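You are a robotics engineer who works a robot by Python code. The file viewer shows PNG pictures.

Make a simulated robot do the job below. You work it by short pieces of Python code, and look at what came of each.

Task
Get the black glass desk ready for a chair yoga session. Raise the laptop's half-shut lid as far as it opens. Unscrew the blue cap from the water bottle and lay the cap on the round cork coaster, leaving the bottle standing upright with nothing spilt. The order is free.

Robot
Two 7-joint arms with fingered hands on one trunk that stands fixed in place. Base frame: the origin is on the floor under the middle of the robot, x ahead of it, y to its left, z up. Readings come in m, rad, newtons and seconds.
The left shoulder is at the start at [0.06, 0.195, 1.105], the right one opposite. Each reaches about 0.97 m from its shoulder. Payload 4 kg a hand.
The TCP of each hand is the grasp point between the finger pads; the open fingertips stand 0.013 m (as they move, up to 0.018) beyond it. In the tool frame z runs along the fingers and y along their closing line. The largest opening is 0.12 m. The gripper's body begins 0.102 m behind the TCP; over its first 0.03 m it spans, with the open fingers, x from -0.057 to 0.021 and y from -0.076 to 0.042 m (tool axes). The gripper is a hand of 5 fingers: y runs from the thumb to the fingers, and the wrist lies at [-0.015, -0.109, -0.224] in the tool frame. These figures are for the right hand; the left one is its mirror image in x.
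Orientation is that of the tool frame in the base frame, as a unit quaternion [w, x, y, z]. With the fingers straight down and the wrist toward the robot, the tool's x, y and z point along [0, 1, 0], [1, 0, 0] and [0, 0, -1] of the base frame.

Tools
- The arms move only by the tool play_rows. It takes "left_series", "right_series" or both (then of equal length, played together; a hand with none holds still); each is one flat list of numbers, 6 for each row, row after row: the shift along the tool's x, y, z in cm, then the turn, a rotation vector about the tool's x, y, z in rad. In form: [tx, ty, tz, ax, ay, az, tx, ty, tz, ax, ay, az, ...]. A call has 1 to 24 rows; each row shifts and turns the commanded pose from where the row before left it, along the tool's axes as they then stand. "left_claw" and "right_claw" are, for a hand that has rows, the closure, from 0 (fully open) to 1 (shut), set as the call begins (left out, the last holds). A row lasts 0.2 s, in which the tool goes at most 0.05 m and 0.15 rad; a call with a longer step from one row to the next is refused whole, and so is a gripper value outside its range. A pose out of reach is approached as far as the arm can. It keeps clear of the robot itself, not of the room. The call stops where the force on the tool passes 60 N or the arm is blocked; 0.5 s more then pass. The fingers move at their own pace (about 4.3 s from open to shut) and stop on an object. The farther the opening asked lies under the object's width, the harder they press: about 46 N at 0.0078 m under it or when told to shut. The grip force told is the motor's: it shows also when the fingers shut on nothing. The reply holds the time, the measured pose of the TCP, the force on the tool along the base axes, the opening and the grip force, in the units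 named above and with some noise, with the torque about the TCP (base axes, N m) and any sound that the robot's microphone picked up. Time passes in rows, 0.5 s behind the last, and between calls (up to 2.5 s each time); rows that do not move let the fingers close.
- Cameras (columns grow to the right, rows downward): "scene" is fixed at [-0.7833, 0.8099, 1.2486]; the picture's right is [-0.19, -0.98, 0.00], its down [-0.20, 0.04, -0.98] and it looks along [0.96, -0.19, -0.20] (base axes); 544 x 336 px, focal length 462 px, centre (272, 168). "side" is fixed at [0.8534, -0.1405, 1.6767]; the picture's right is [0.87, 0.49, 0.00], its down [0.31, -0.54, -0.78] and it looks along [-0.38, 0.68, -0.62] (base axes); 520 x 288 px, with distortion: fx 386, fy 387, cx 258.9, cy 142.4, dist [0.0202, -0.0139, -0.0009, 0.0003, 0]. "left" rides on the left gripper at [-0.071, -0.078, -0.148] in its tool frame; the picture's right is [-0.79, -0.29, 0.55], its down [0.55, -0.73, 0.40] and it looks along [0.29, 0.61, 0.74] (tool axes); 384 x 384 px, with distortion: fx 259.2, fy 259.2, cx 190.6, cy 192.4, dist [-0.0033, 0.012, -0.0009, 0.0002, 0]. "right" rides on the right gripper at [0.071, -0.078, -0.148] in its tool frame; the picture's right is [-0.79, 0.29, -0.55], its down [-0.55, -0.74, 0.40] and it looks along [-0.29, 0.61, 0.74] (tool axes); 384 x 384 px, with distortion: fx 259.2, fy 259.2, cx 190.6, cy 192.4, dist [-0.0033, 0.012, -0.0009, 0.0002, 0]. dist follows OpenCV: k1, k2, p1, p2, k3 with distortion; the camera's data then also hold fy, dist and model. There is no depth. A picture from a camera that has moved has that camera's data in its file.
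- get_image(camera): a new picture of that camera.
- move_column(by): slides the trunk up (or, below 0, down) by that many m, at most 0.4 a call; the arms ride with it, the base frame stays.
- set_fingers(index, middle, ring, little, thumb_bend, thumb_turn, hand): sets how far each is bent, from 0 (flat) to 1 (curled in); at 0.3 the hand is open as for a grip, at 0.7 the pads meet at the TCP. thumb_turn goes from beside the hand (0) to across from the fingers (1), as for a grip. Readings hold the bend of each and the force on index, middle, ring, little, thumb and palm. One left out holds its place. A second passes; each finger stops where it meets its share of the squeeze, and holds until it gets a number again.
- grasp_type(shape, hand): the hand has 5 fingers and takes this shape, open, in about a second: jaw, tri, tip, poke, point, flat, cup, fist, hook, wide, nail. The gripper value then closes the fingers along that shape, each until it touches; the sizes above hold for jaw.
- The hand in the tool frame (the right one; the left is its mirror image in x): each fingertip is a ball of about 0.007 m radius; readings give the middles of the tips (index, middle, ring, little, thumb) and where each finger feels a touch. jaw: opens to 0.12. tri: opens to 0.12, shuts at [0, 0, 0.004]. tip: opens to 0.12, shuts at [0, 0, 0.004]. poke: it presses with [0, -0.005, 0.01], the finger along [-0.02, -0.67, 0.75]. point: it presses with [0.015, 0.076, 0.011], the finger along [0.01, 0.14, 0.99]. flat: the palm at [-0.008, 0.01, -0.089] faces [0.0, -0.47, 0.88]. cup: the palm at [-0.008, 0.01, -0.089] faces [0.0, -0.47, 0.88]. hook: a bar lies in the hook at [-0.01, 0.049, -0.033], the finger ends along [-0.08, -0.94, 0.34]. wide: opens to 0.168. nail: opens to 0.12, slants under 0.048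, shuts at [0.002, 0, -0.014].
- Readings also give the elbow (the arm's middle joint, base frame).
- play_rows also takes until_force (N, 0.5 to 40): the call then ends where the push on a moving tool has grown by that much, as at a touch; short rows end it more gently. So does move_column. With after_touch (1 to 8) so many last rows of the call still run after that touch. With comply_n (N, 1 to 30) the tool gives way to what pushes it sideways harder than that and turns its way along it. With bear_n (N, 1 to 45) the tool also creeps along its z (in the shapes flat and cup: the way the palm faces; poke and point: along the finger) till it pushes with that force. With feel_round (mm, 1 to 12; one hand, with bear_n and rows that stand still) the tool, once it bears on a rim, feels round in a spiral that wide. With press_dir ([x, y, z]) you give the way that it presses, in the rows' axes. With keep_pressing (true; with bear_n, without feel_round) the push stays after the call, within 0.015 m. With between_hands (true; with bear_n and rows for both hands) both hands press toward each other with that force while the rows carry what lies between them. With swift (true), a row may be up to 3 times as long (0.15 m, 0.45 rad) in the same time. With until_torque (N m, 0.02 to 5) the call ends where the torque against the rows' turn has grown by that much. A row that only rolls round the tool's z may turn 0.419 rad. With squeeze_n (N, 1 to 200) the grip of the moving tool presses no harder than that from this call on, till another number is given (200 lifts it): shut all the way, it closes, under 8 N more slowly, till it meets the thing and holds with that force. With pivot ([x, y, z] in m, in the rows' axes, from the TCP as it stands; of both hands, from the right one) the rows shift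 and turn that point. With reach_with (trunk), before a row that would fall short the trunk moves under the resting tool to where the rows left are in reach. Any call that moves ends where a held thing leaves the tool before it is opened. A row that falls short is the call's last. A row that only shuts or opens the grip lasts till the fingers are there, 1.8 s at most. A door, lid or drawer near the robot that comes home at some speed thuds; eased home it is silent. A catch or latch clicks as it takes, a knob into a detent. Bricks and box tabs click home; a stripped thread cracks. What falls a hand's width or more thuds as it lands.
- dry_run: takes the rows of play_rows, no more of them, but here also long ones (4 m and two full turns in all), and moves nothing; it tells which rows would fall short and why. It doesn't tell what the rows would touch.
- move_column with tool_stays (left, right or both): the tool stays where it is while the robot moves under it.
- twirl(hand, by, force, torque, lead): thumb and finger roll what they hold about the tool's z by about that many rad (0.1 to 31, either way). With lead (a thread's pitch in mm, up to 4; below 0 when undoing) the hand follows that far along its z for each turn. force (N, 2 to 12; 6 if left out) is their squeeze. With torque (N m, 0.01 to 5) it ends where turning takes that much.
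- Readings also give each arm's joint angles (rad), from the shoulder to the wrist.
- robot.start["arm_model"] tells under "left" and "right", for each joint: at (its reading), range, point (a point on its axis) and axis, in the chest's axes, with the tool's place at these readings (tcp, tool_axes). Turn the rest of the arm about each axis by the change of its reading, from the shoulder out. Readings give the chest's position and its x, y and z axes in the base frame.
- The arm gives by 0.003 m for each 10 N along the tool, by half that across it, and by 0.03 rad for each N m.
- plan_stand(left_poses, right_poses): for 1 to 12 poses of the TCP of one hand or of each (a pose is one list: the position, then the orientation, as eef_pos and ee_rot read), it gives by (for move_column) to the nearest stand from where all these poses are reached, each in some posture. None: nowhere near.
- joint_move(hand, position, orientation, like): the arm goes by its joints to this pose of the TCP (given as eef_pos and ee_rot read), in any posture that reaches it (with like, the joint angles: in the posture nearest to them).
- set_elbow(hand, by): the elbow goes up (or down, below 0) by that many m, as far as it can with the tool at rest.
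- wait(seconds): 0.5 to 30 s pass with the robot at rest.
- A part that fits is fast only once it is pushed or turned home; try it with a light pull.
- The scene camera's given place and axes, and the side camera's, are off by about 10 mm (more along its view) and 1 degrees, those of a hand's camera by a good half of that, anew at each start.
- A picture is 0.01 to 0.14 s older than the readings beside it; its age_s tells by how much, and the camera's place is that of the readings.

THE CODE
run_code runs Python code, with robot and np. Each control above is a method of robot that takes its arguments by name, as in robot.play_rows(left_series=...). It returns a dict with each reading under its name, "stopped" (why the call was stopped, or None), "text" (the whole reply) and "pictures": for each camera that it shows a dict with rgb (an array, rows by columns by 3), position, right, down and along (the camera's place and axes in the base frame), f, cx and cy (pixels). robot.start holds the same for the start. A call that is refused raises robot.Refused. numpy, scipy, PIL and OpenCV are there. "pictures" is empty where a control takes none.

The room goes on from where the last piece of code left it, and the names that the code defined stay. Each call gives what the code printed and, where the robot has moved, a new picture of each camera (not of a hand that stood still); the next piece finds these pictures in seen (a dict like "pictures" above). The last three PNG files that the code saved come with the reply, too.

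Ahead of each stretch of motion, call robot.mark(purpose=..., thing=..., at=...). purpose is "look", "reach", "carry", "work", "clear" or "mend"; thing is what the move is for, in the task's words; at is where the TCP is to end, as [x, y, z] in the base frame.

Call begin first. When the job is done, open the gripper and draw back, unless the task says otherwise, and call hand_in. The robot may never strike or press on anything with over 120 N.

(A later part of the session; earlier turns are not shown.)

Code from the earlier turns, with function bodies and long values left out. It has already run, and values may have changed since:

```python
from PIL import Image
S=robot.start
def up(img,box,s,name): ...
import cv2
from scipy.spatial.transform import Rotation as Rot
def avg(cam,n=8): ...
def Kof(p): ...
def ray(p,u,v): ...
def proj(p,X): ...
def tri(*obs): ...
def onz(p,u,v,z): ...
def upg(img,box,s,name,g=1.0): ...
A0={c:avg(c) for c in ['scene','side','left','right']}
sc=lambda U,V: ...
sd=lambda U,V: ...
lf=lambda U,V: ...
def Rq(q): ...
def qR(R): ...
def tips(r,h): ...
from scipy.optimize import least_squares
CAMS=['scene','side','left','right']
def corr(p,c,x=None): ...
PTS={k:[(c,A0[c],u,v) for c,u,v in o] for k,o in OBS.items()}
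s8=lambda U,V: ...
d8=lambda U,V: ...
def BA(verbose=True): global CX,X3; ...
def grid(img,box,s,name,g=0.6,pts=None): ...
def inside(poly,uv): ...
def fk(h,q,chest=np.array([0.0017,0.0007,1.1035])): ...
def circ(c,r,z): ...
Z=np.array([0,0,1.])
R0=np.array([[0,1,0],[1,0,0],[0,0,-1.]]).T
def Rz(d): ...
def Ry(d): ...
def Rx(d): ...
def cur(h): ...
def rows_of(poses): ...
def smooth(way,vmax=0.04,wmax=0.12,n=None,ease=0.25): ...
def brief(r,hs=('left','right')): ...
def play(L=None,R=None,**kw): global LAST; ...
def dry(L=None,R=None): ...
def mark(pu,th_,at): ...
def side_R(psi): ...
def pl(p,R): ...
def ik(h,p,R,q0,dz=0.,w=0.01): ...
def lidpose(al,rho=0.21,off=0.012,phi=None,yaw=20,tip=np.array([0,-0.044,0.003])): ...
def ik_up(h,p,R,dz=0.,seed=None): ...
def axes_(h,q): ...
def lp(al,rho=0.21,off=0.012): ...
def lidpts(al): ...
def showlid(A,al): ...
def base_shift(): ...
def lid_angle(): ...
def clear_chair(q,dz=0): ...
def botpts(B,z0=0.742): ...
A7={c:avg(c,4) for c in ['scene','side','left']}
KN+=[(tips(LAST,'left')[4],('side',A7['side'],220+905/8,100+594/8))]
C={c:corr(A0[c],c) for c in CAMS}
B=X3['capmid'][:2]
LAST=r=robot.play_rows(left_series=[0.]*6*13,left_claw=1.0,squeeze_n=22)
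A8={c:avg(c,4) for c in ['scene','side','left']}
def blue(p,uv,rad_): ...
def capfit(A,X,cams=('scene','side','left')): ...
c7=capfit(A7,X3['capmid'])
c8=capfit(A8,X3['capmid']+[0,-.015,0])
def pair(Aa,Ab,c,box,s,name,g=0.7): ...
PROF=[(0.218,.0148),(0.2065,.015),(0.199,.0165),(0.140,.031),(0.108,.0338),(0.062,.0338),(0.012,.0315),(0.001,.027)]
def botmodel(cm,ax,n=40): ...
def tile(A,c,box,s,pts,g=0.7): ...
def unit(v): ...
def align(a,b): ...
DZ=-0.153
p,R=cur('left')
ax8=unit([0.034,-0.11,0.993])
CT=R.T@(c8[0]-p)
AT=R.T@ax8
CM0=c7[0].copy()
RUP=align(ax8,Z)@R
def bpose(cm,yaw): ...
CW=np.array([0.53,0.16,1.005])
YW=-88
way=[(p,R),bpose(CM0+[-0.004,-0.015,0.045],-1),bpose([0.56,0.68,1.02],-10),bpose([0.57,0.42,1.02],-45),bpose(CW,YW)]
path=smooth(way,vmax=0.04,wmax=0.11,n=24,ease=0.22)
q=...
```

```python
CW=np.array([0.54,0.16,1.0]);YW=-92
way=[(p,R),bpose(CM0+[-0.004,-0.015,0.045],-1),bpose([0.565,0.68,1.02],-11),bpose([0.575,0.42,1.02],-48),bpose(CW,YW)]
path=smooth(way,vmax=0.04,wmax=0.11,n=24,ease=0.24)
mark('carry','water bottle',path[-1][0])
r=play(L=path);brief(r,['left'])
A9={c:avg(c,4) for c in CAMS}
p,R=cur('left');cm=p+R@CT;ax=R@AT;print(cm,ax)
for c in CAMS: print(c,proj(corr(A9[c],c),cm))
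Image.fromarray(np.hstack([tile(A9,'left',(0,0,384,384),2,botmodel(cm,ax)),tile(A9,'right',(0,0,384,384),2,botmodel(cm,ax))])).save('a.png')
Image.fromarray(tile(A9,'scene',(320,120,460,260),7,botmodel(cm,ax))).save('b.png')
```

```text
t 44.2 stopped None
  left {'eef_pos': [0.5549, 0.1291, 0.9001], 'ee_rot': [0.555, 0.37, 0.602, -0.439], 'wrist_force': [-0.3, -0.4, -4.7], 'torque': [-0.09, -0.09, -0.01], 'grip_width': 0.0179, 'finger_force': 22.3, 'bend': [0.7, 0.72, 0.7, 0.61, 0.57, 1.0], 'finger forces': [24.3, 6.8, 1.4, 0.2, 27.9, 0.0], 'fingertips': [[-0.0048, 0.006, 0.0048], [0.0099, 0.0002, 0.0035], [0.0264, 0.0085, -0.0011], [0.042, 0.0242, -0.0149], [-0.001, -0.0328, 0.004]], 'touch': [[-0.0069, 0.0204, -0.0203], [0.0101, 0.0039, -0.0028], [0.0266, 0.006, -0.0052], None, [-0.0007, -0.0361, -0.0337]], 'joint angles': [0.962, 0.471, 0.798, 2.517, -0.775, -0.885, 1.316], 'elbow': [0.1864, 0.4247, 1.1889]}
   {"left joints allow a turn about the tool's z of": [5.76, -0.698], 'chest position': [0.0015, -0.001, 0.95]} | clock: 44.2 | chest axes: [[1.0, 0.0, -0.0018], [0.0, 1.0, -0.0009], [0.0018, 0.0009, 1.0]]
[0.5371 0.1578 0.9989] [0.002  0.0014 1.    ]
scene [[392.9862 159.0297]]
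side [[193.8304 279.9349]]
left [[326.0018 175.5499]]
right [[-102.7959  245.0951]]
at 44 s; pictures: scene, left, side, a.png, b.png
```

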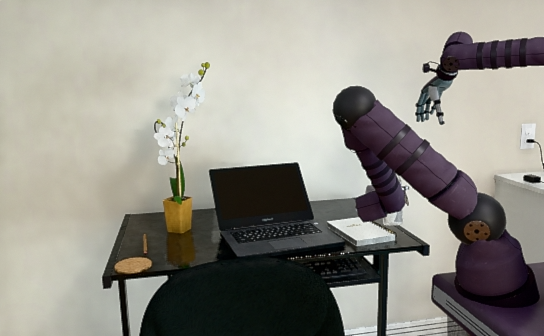

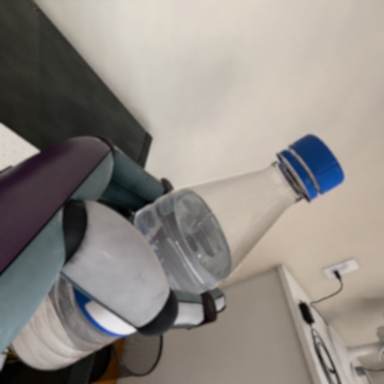

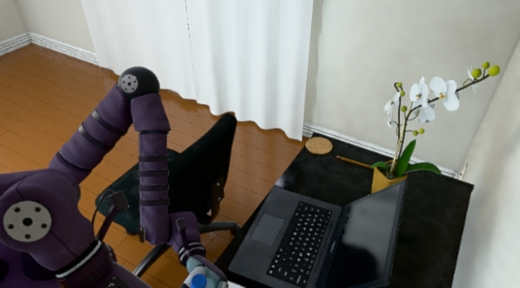

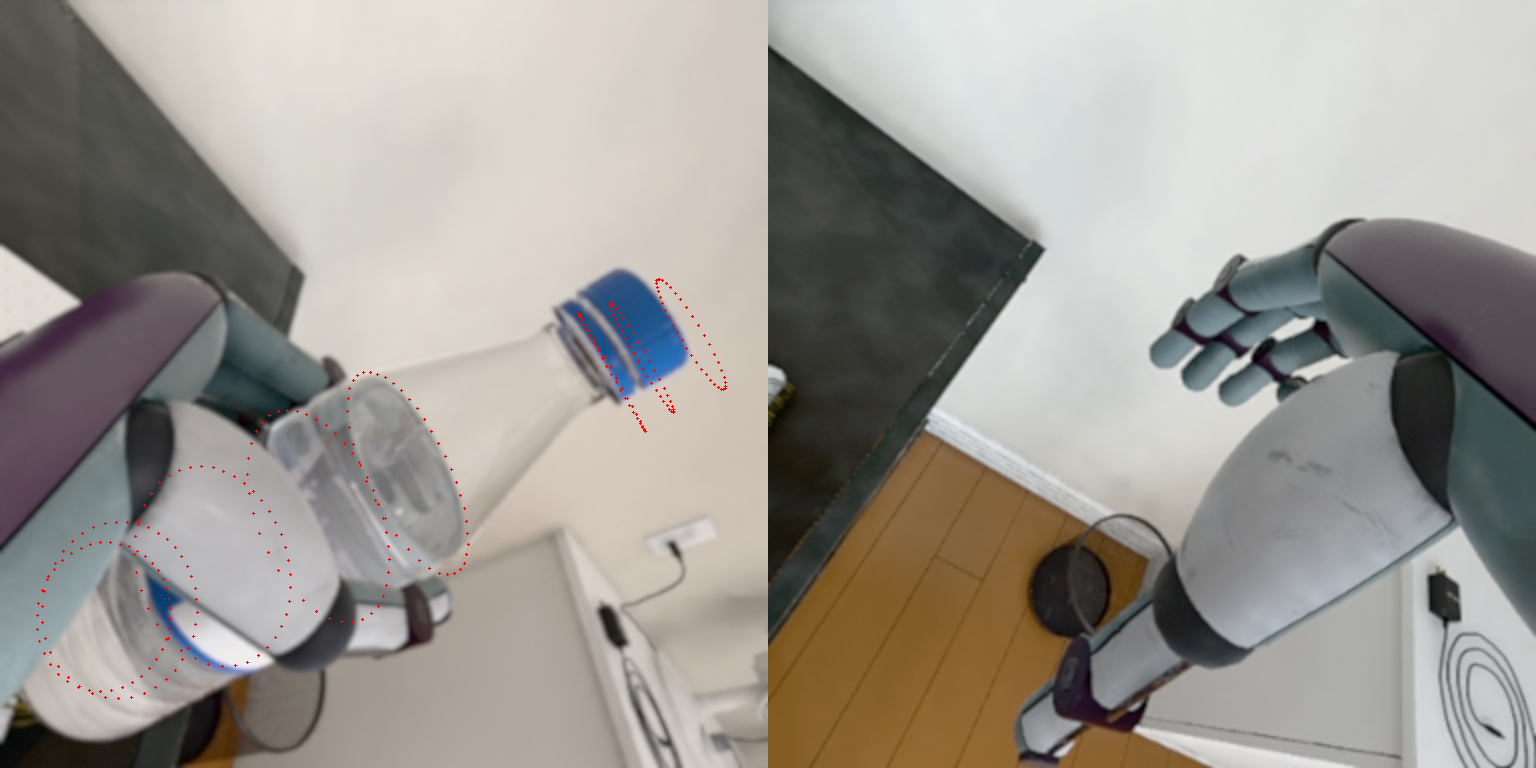

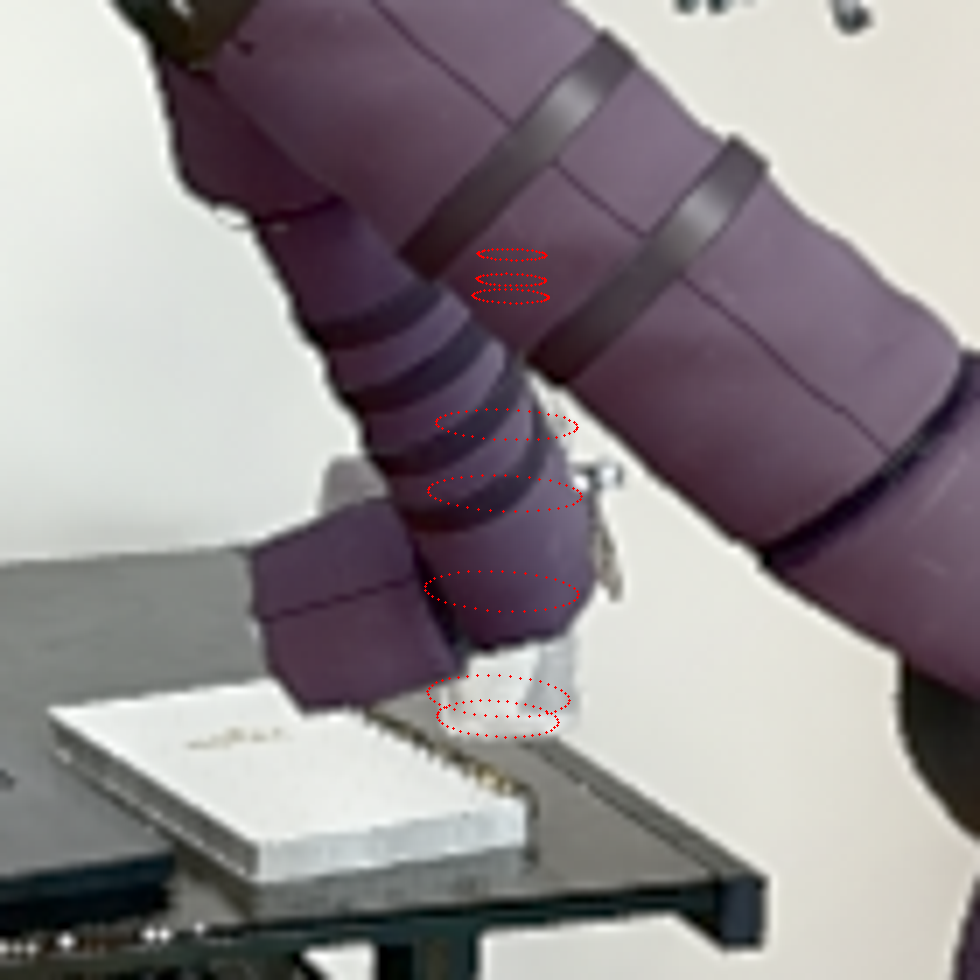

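```python
c9=capfit(A9,cm,('side','left'));print(c9,R.T@(c9[0]-p))
print(capfit(A7,X3['capmid'],('side','left')),capfit(A8,c8[0],('side','left')))
for A,cc in ((A7,c7[0]),(A8,c8[0]),(A9,c9[0])):
    pc=corr(A['left'],'left');uv=proj(pc,cc)[0];uv,ar=blue(pc,uv,60);d=cc-pc['position'];dist=np.linalg.norm(d);cs=d@pc['along']/dist
    print(uv,ar,dist,np.sqrt(ar*cs**3)*dist/259.2)
grid(A9['left']['rgb'],(0,100,384,384),4,'a.png',0.9)
grid(A9['side']['rgb'],(160,228,250,288),12,'b.png',0.8)
grid(A7['left']['rgb'],(0,100,384,384),4,'c.png',0.9)
```

```text
(array([0.5466, 0.1603, 0.998 ]), [0.0019, 0.0019]) [-0.0976 -0.0087 -0.032 ]
(array([0.572 , 0.7725, 0.9528]), [0.0005, 0.0005]) (array([0.5723, 0.7562, 0.9543]), [0.0006, 0.0006])
[309.713  159.5602] 1826.15 0.15794129423818493 0.02242464489690621
[329.8719 175.3025] 2439.7999999999997 0.14446008957452805 0.022801938894336807
[316.563  166.0885] 1950.883333333333 0.14762500016605923 0.02136891449320778
at 44 s; pictures: a.png, b.png, c.png
```

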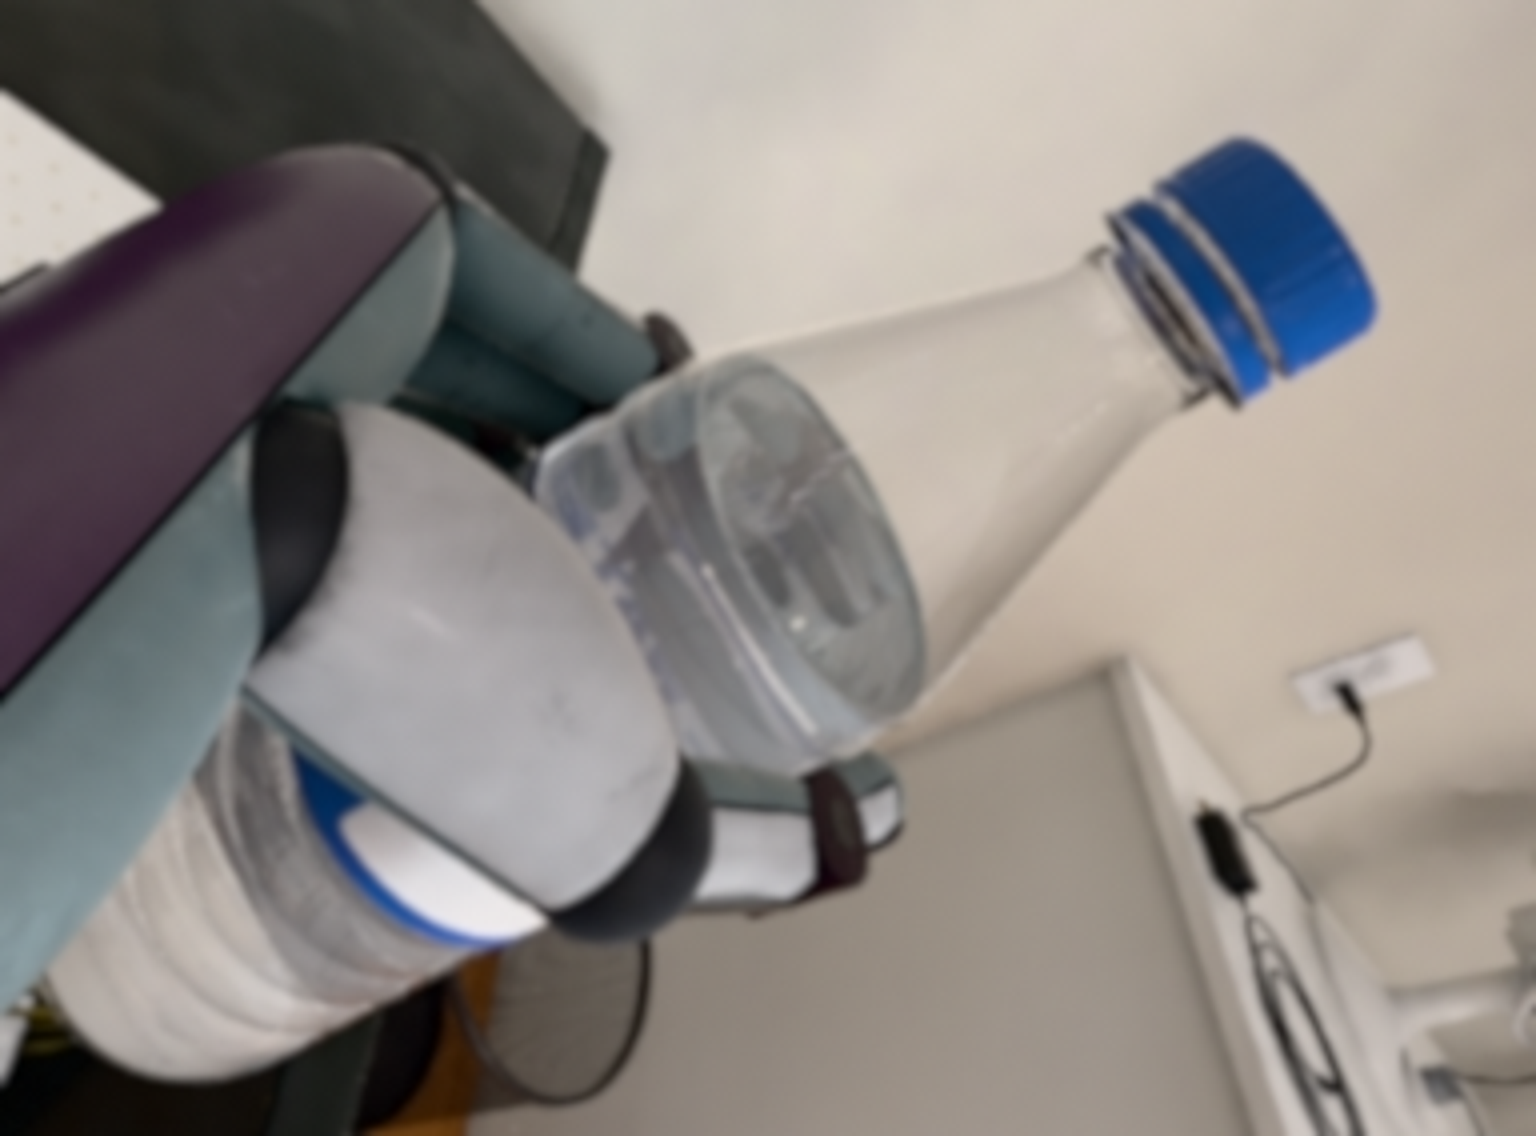

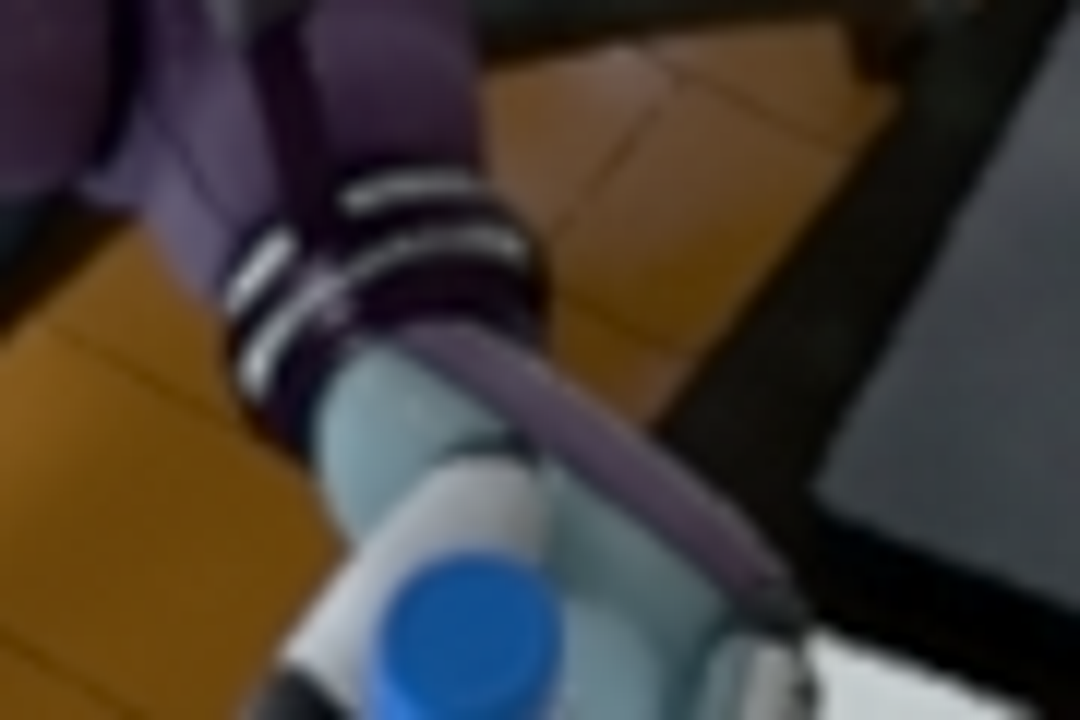

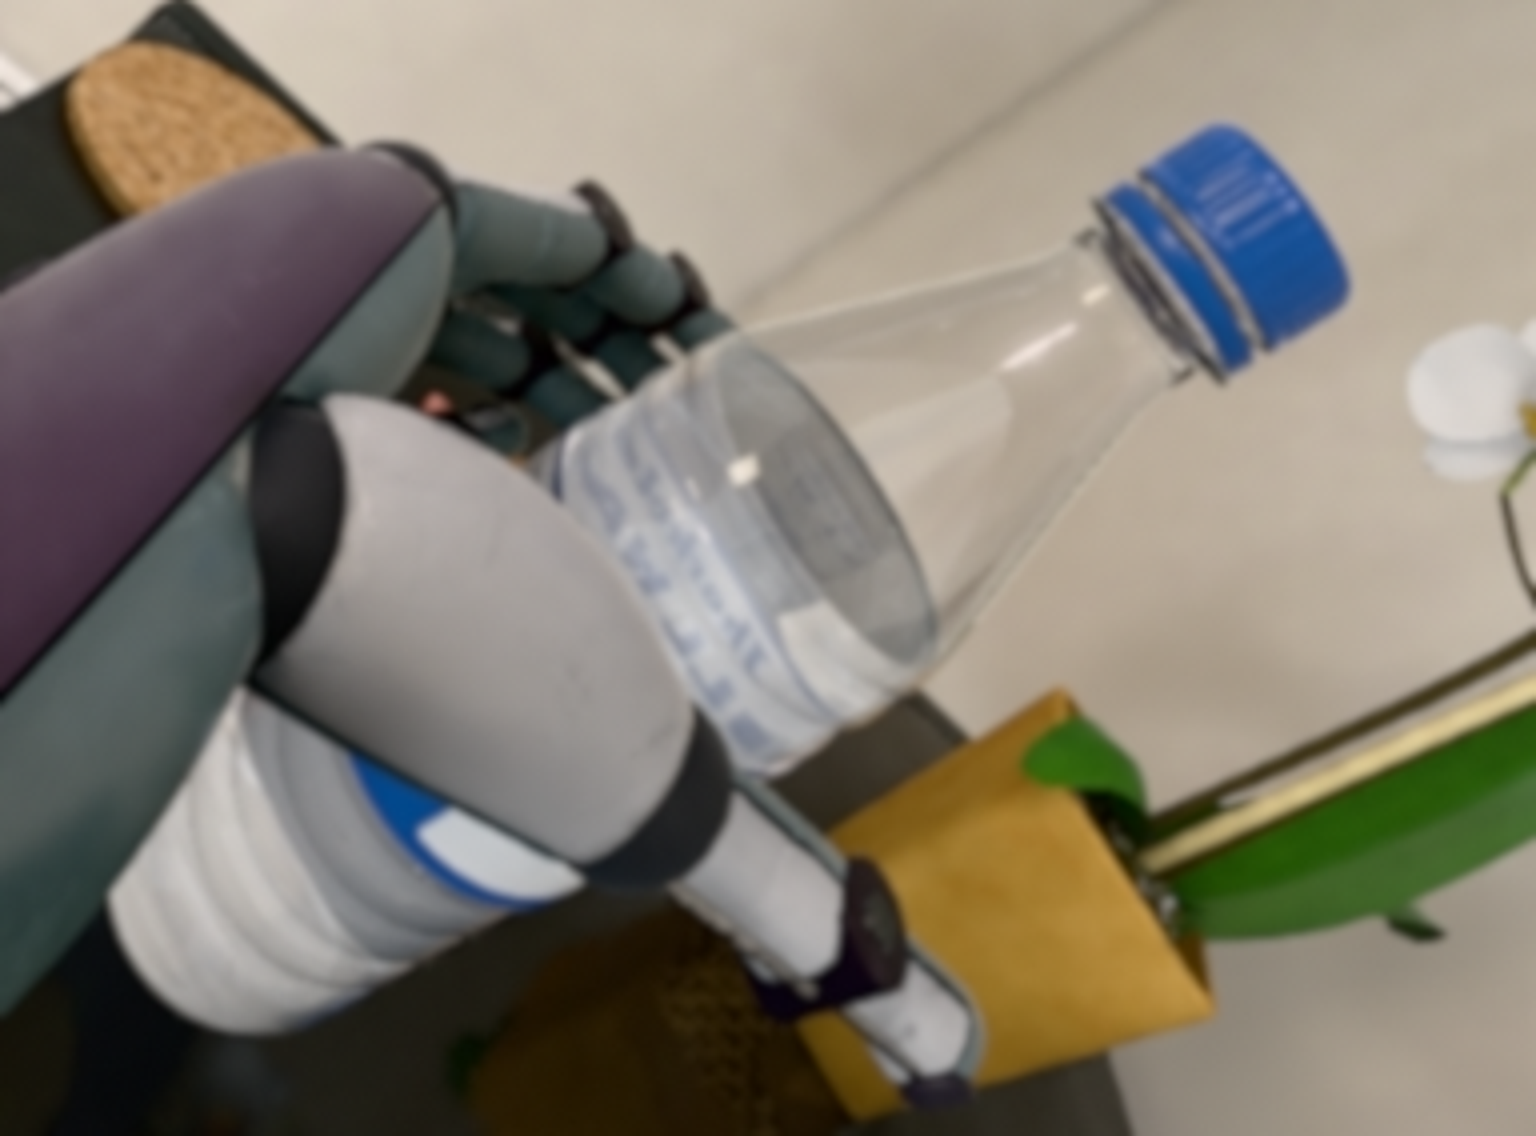

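```python
PH=np.array([(0,0.0),(0,.024),(.003,.029),(.012,.0315),(.055,.032),(.062,.0338),(.108,.0338),(.115,.0325),(.140,.0315),(.165,.0228),(.190,.014),(.198,.013),(.206,.013),(.2061,.0148),(.2165,.0148),(.218,.0135),(.218,0)])
def sd_prof(h,r_):
    P_=np.stack([h,r_],-1)[...,None,:];a=PH[:-1];b=PH[1:];t=np.clip(((P_-a)*(b-a)).sum(-1)/((b-a)**2).sum(-1),0,1)
    d=np.linalg.norm(P_-a-t[...,None]*(b-a),axis=-1).min(-1)
    ins_=(h>0)&(h<.218)&(r_<np.interp(h,PH[1:-1,0],PH[1:-1,1]));return np.where(ins_,-d,d)
def sil(pc,uvs,cm,ax):
    out=[];base=cm-0.2093*ax
    for u,v in uvs:
        o,d=ray(pc,u,v);t0=(cm-0.1*ax-o)@d;X=o+np.outer(np.linspace(t0-.15,t0+.15,601),d)-base
        h=X@ax;out.append(sd_prof(h,np.linalg.norm(X-np.outer(h,ax),axis=1)).min())
    return np.array(out)
f4=lambda L:np.array(L)/4+[0,100]
s7=f4([(1222,122),(1290,178),(1335,245),(1350,290),(1175,146),(1305,330),(1000,265),(860,303),(1120,440),(1000,592),(575,428),(770,775),(470,925),(380,985),(320,1020),(255,1037),(180,1012),(130,965),(108,910)])
s9=f4([(1240,135),(1310,193),(1360,262),(1378,310),(1190,160),(1330,358),(1000,288),(860,325),(1130,455),(1000,615),(555,440),(790,778),(440,975),(360,1025),(270,1068),(190,1083),(120,1062),(70,1015),(48,975)])
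bias=sil(corr(A7['left'],'left'),s7,c7[0],Z);print((bias*1000).round(1))
pc=corr(A9['left'],'left')
def f(x,useside=1):
    a=unit([x[3],x[4],1]);return np.r_[(sil(pc,s9,x[:3],a)-bias)/0.0005,useside*(proj(C['side'],x[:3]+0.0087*a)[0]-[199.3,280.7])/1.0]
for us in (0,1):
    s=least_squares(f,np.r_[c9[0],0,0],args=(us,),diff_step=None,x_scale=[.001]*3+[.01]*2,loss='soft_l1');print(s.x,s.fun.round(1))
cm9=s.x[:3];ax9=unit([s.x[3],s.x[4],1]);print(R.T@(cm9-p),R.T@ax9)
Image.fromarray(tile(A9,'scene',(320,120,460,260),7,botmodel(cm9,ax9))).save('b.png')
print('coaster',tri((C['scene'],90+217/5,150+574/5),(C['side'],318.6,145.3)))
grid(A9['side']['rgb'],(290,120,360,170),14,'a.png',0.9,proj(C['side'],circ([0.487,0.956],.05,.749)))
```

```text
[ 0.  -0.6 -0.7 -0.5  0.7  0.2 -1.4 -1.4 -1.7 -1.1 -1.  -1.8 -2.5 -0.8 -0.1  1.  -0.1  0.1 -0.1]
[0.5459 0.1597 0.9959 0.1062 0.0273] [ 0.   0.2  0.7  0.3 -0.5  0.2 -1.2 -1.7 -1.8 -1.7  1.3 -2.9  2.5  1.7 -0.  -1.   0.  -0.3  0.5 -0.  -0. ]
[0.5477 0.1583 0.9962 0.1168 0.018 ] [ 0.2  0.   0.5  0.5 -0.1  0.7 -1.3 -1.8 -1.8 -1.7  1.2 -2.4  2.7  1.8 -0.  -1.1 -0.  -0.4  0.5 -0.7 -0. ]
[-0.0959 -0.0081 -0.0297] [-0.9997 -0.0028  0.0245]
coaster (array([0.4876, 0.9576, 0.7497]), [0.0006, 0.0006])
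at 44 s; pictures: b.png, a.png
```

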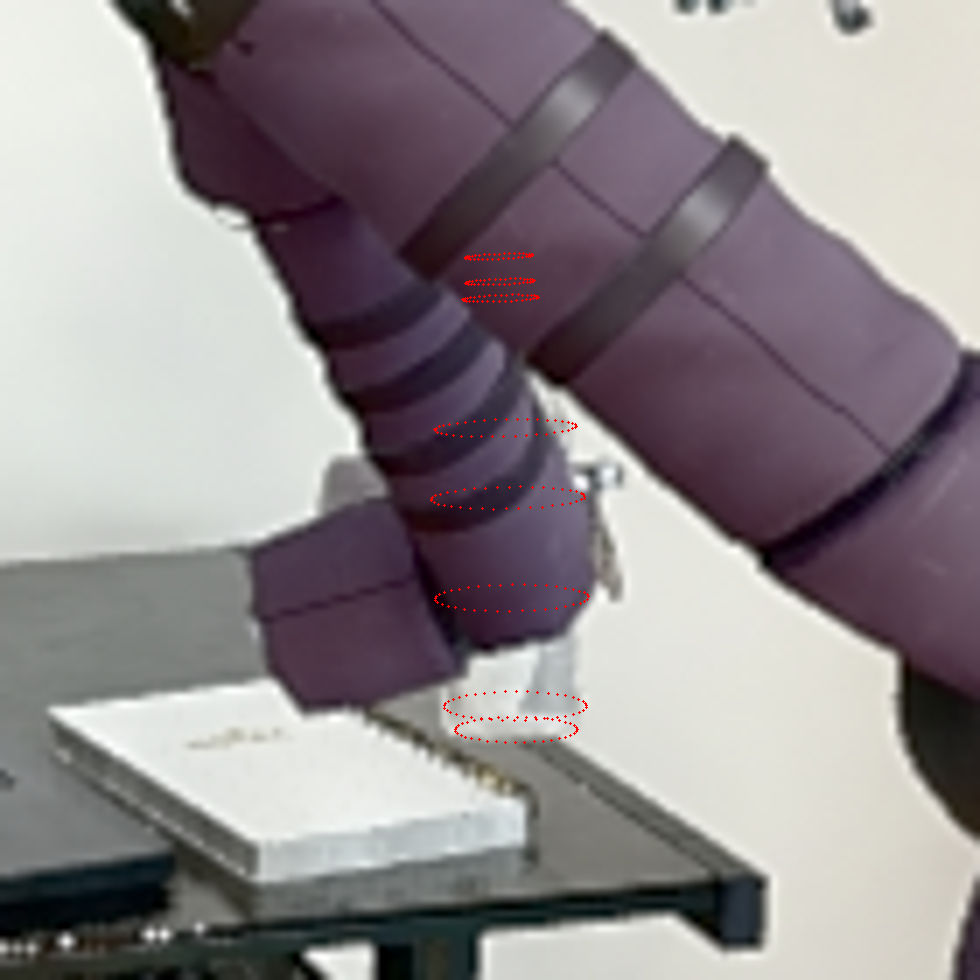

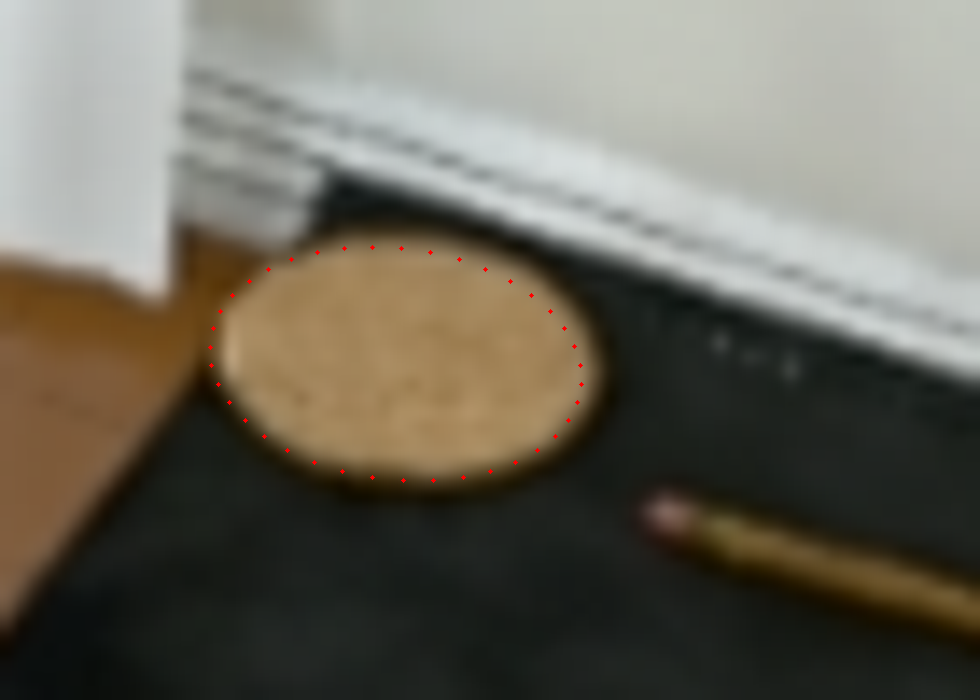

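```python
COAST=np.array([0.490,0.960,0.749])
p,R=cur('left');cm9=np.array([0.5468,0.159,0.996]);ax9=unit([0.11,0.015,1]);CT=R.T@(cm9-p);AT=R.T@ax9
Rn=align(ax9,Z)@R;CW=np.array([0.542,0.159,0.997])
LAST=r=robot.grasp_type(shape='tri',hand='right') if robot.mark(purpose='reach',thing='blue cap',at=[0.542,0.159,1.005]) is not False else None
brief(r,['right'])
pr=smooth([cur('right'),(CW+[0.005,-0.02,0.075],Rz(-50)@R0),(CW+[0,0,0.045],Rz(-55)@R0)])
plf=smooth([cur('left'),(CW-Rn@CT,Rn)],n=7)
r=play(L=plf,R=pr,right_claw=0.5);brief(r)
A10={c:avg(c,4) for c in CAMS}
p,R=cur('left');cm=p+R@CT;ax=R@AT;print(cm,ax)
pts=np.vstack([botmodel(cm,ax),tips(LAST,'right')])
Image.fromarray(tile(A10,'left',(0,0,384,384),3,pts,.9)).save('a.png');Image.fromarray(tile(A10,'right',(0,0,384,384),3,pts,.9)).save('b.png')
```

```text
t 45.1 stopped None
  right {'eef_pos': [0.5926, 0.0033, 1.1115], 'ee_rot': [0.0, 0.707, 0.707, -0.002], 'wrist_force': [-0.5, 0.3, -0.3], 'torque': [-0.03, 0.01, 0.0], 'grip_width': 0.12, 'finger_force': 0.0, 'bend': [0.3, 0.3, 0.92, 0.92, 0.3, 0.97], 'finger forces': [0.1, 0.0, 0.0, 0.1, 0.1, 0.1], 'fingertips': [[0.0089, 0.0672, 0.0052], [-0.0093, 0.0668, 0.0051], [-0.0247, -0.0106, -0.0606], [-0.0379, -0.0117, -0.067], [0.0002, -0.0672, 0.0014]], 'joint angles': [-0.593, 0.342, 0.155, 1.518, -0.81, 1.103, 0.929], 'elbow': [0.1841, -0.2187, 1.2837]}
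   {'chest position': [0.0015, -0.001, 0.95]} | clock: 45.1 | chest axes: [[1.0, 0.0, -0.0018], [0.0, 1.0, -0.0009], [0.0018, 0.0009, 1.0]]
t 48.5 stopped None
  left {'eef_pos': [0.5619, 0.1302, 0.9028], 'ee_rot': [0.581, 0.396, 0.578, -0.415], 'wrist_force': [-1.0, 0.9, -3.5], 'torque': [-0.15, -0.07, -0.02], 'grip_width': 0.0171, 'finger_force': 22.3, 'bend': [0.7, 0.72, 0.7, 0.61, 0.56, 1.0], 'finger forces': [25.4, 4.7, 1.5, 0.8, 29.3, 0.0], 'fingertips': [[-0.0047, 0.0051, 0.0047], [0.0115, 0.0008, 0.0033], [0.0267, 0.0089, -0.001], [0.0411, 0.0236, -0.0149], [0.0001, -0.0329, 0.003]], 'touch': [[-0.0083, 0.0202, -0.0196], [0.0123, 0.0043, -0.0037], [0.0263, 0.0064, -0.0058], [0.0412, 0.0217, -0.0175], [-0.0001, -0.0362, -0.0339]], 'joint angles': [0.962, 0.525, 0.78, 2.492, -0.822, -0.951, 1.234], 'elbow': [0.1983, 0.4339, 1.176]}
  right {'eef_pos': [0.541, 0.1576, 1.0429], 'ee_rot': [0.0, 0.954, 0.301, 0.002], 'wrist_force': [-0.3, -0.4, 0.9], 'torque': [-0.02, 0.0, 0.01], 'grip_width': 0.061, 'finger_force': 0.0, 'bend': [0.5, 0.5, 0.95, 0.96, 0.49, 1.0], 'finger forces': [0.0, 0.0, 0.0, 0.0, 0.0, 0.1], 'fingertips': [[0.0074, 0.0361, 0.0045], [-0.0082, 0.0369, 0.0035], [-0.0248, -0.0096, -0.0653], [-0.0371, -0.0098, -0.0749], [0.0005, -0.0377, 0.0037]], 'joint angles': [-0.953, 0.855, 0.038, 1.096, -0.815, 1.749, 1.965], 'elbow': [0.2267, -0.0392, 1.2256]}
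   {"left joints allow a turn about the tool's z of": [5.585, -0.873], "right joints allow a turn about the tool's z of": [0.349, -3.316], 'chest position': [0.0034, 0.0012, 0.951]} | clock: 48.5 | chest axes: [[1.0, 0.0, -0.0018], [0.0, 1.0, -0.0016], [0.0018, 0.0016, 1.0]]
[0.5444 0.1584 0.9979] [ 0.011  -0.0025  0.9999]
at 49 s; pictures: scene, right, left, side, a.png, b.png
```

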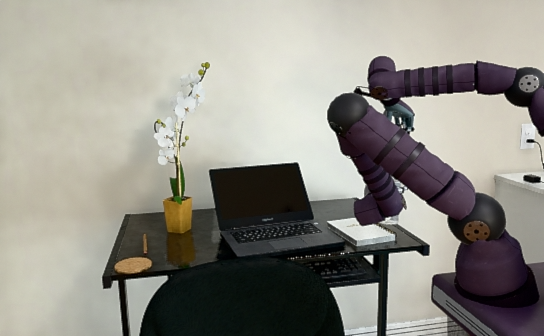

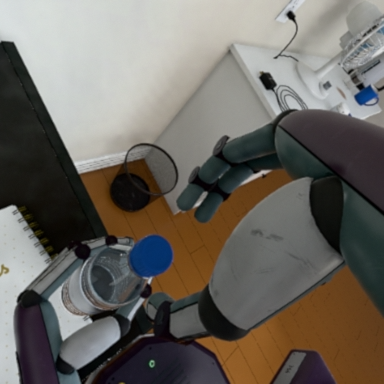

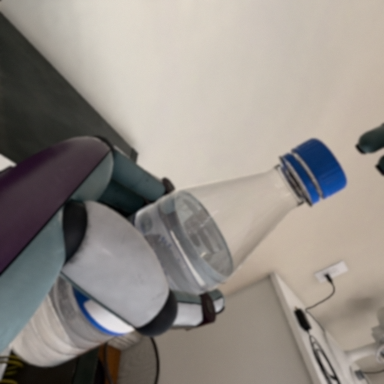

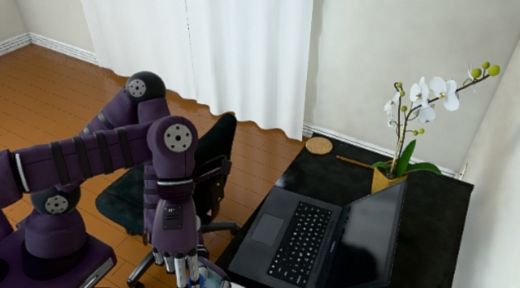

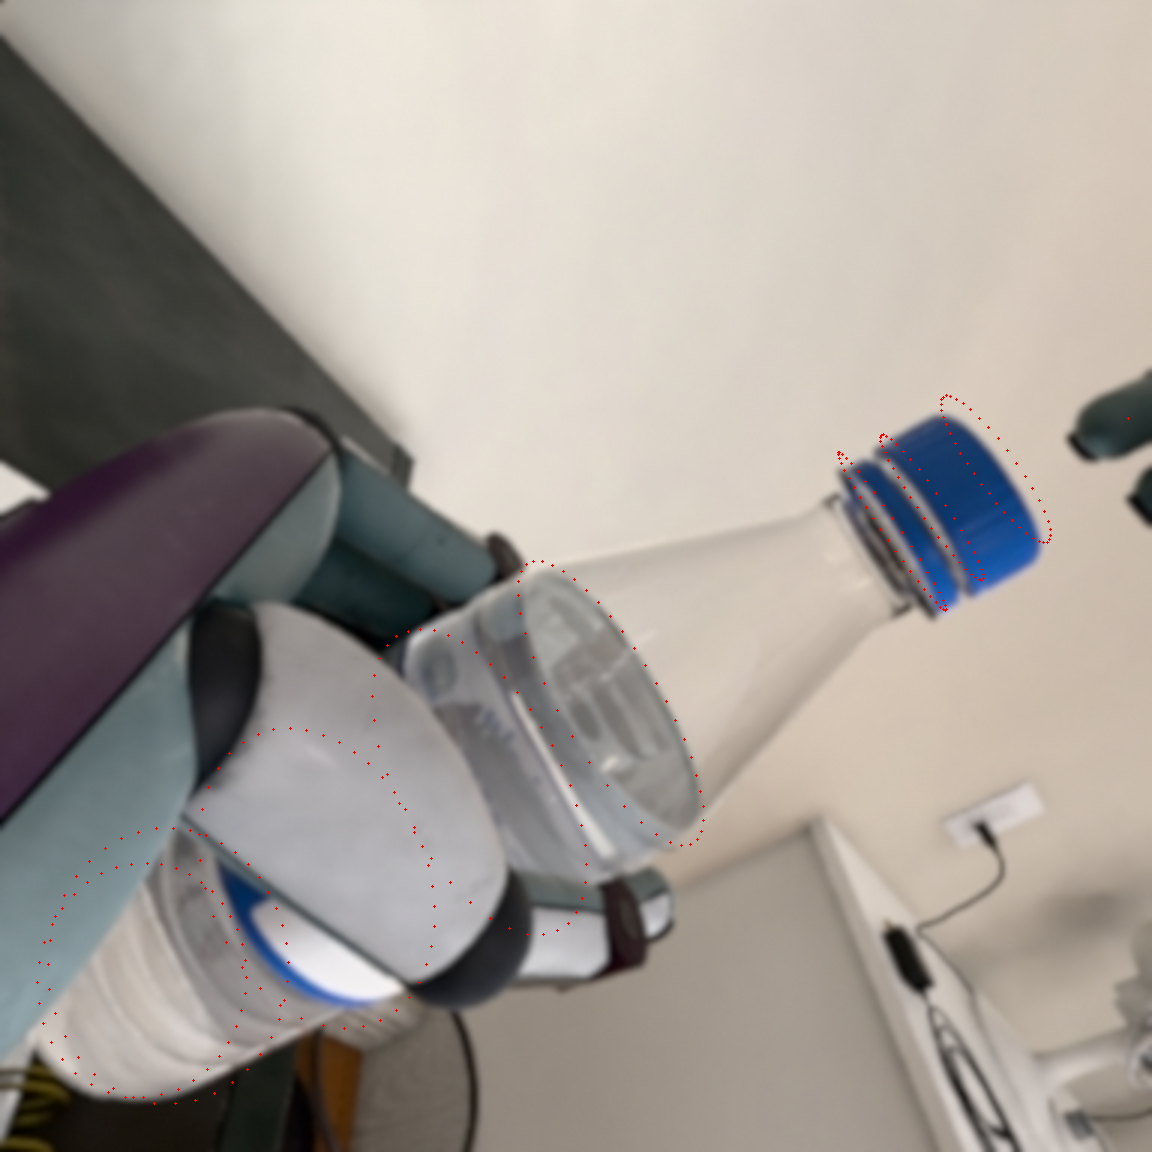

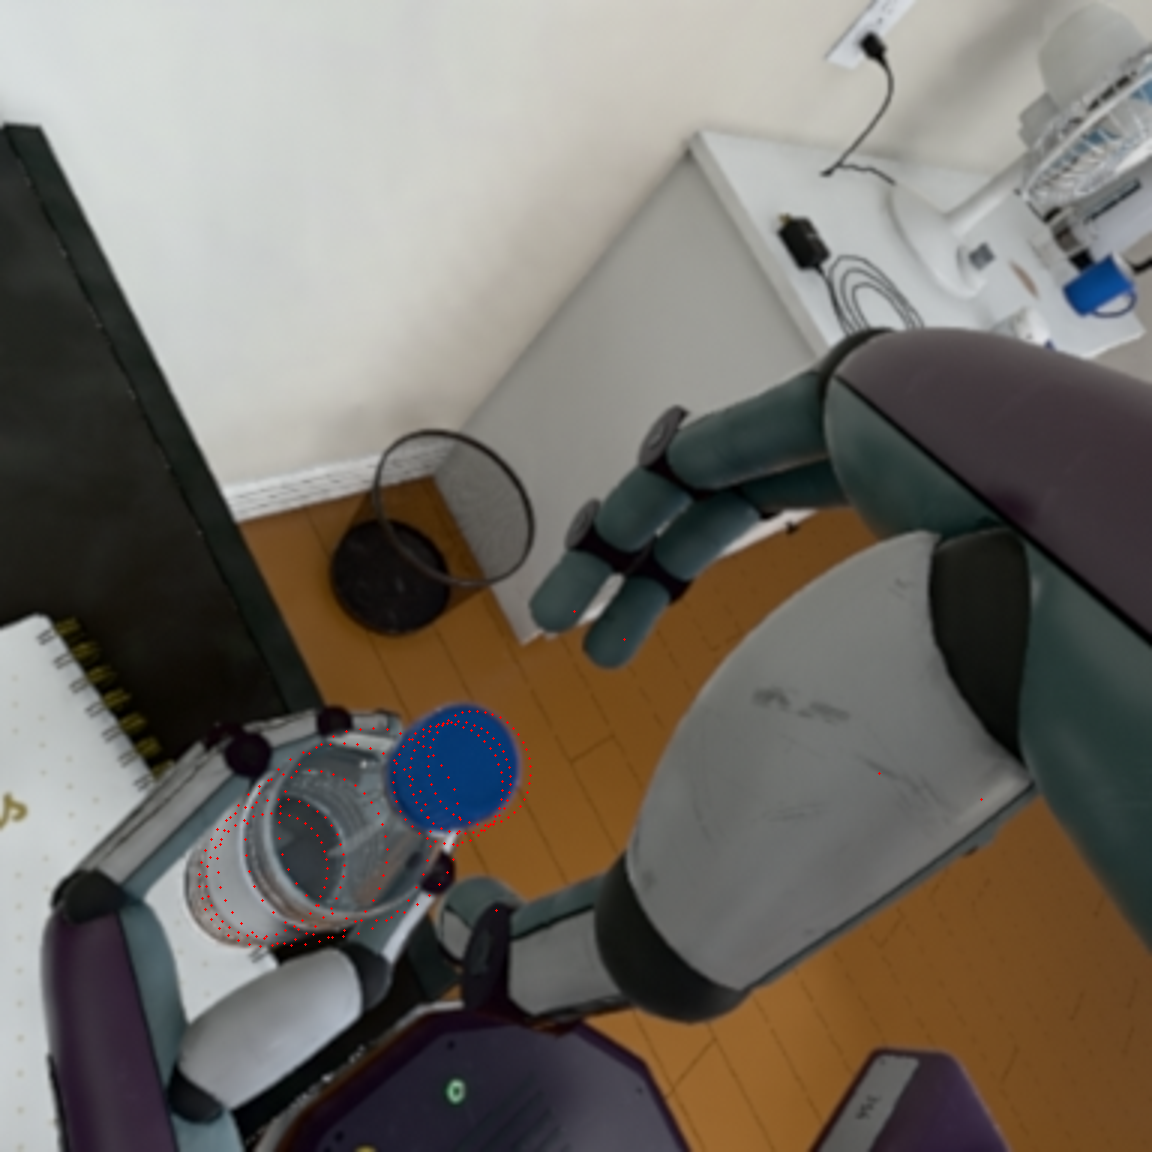

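```python
tr0=tips(S,'right');tr=tips(LAST,'right')
KN+=[(tr0[0],('right',A0['right'],596/3,529/3)),(tr0[1],('right',A0['right'],643/3,563/3)),(tr0[2],('right',A0['right'],698/3,587/3)),
(tr[0],('right',A10['right'],557/3,606/3)),(tr[1],('right',A10['right'],610/3,641/3)),(tr[4],('right',A10['right'],476/3,915/3)),
(tr[0],('left',A10['left'],1112/3,426/3))]
PTS['plug']=[('left',A10['left'],982/3,828/3),('right',A10['right'],872/3,42/3),('left',A9['left'],1346/4,100+693/4),('scene',A0['scene'],1586/3,422/3)]
PTS['charger']=[('left',A10['left'],908/3,958/3),('right',A10['right'],805/3,242/3),('left',A9['left'],1224/4,100+851/4),('right',A0['right'],1016/3,895/3)]
PTS['cabcorner']=[('left',A10['left'],820/3,815/3),('right',A10['right'],700/3,130/3),('left',A9['left'],1126/4,100+651/4)]
PTS['deskBR']+=[('right',A10['right'],40/3,126/3),('left',A9['left'],610/4,100+151/4),('left',A10['left'],416/3,461/3)]
BA();C={c:corr(A0[c],c) for c in CAMS}
c10=capfit(A10,cm,('left','right'));print(c10)
print('top',tri((corr(A10['left'],'left'),990/3,483/3),(corr(A10['right'],'right'),465/3,762/3)))
Image.fromarray(tile(A10,'right',(100,170,240,330),7,np.vstack([botmodel(c10[0],Z),tr]),.7)).save('b.png')
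Image.fromarray(tile(A10,'left',(244,100,384,240),7,np.vstack([botmodel(c10[0],Z),tr]),.7)).save('a.png')
```

```text
scene [ 0.0064  0.0072  0.0195 -0.0059 -0.0127 -0.0015]
side [-0.0026 -0.0052 -0.0069 -0.0006  0.0019 -0.0025]
left [-0.0001  0.0029 -0.0008 -0.0016 -0.0057 -0.0149]
right [-0.0064 -0.0021 -0.0031  0.0045  0.0014  0.0044]
captop [0.5722 0.7721 0.9602] [0.0, 0.0]
lidTL [0.491  0.671  0.8993] [0.2, 0.3, 0.2]
lidTR [0.5299 0.3397 0.9004] [0.4, 0.2, 0.4]
hingeL [0.6777 0.6953 0.769 ] [1.2, 0.6, 0.4]
baseFR [0.4874 0.3302 0.7626] [1.2, 0.7, 1.0]
baseFL [0.4444 0.6679 0.7614] [0.0, 0.0]
nbFL [0.4715 0.2992 0.7627] [0.8, 1.2, 0.9]
nbBL [0.6858 0.3253 0.763 ] [0.6, 0.4]
nbBR [0.7041 0.1831 0.7621] [0.4, 0.2]
deskBR [1.025  0.0769 0.7428] [0.1, 0.2, 0.4, 0.3, 0.2, 0.4]
deskBL [1.0229 1.0285 0.7444] [0.2, 0.2]
deskFL [0.4331 1.0282 0.7464] [1.0, 0.5, 1.1, 0.5]
coaster [0.4794 0.9549 0.7533] [0.1, 0.1]
eraser [0.5717 0.929  0.7499] [0.2, 0.1, 0.1]
bud [0.9175 0.6988 1.3021] [0.5, 0.2, 0.6]
bud2 [0.8217 0.7838 1.0581] [0.2, 0.4, 0.8, 0.3]
capmid [0.5703 0.772  0.9522] [0.4, 0.6, 0.4, 0.2]
bud3 [0.7261 0.8702 1.1265] [0.3, 0.1, 0.1]
plug [ 1.0302 -0.7576  0.95  ] [0.8, 0.4, 0.6, 0.3]
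charger [ 0.8736 -0.6598  0.8108] [0.2, 0.2, 0.1, 0.3]
cabcorner [ 1.047  -0.6077  0.7958] [0.8, 0.4, 0.8]
[0.1, 0.3, 0.2, 0.3, 0.3, 0.4, 0.2, 0.3, 0.4, 0.3, 0.4, 0.3, 0.1, 1.2, 1.0, 0.5, 0.8, 0.4, 0.3, 0.1, 1.3, 0.4, 0.4, 1.9, 0.6, 0.3, 2.7]
(array([0.5441, 0.1564, 0.9993]), [0.0018, 0.0018])
top (array([0.5451, 0.1567, 1.0063]), [0.0011, 0.0011])
at 49 s; pictures: b.png, a.png
```

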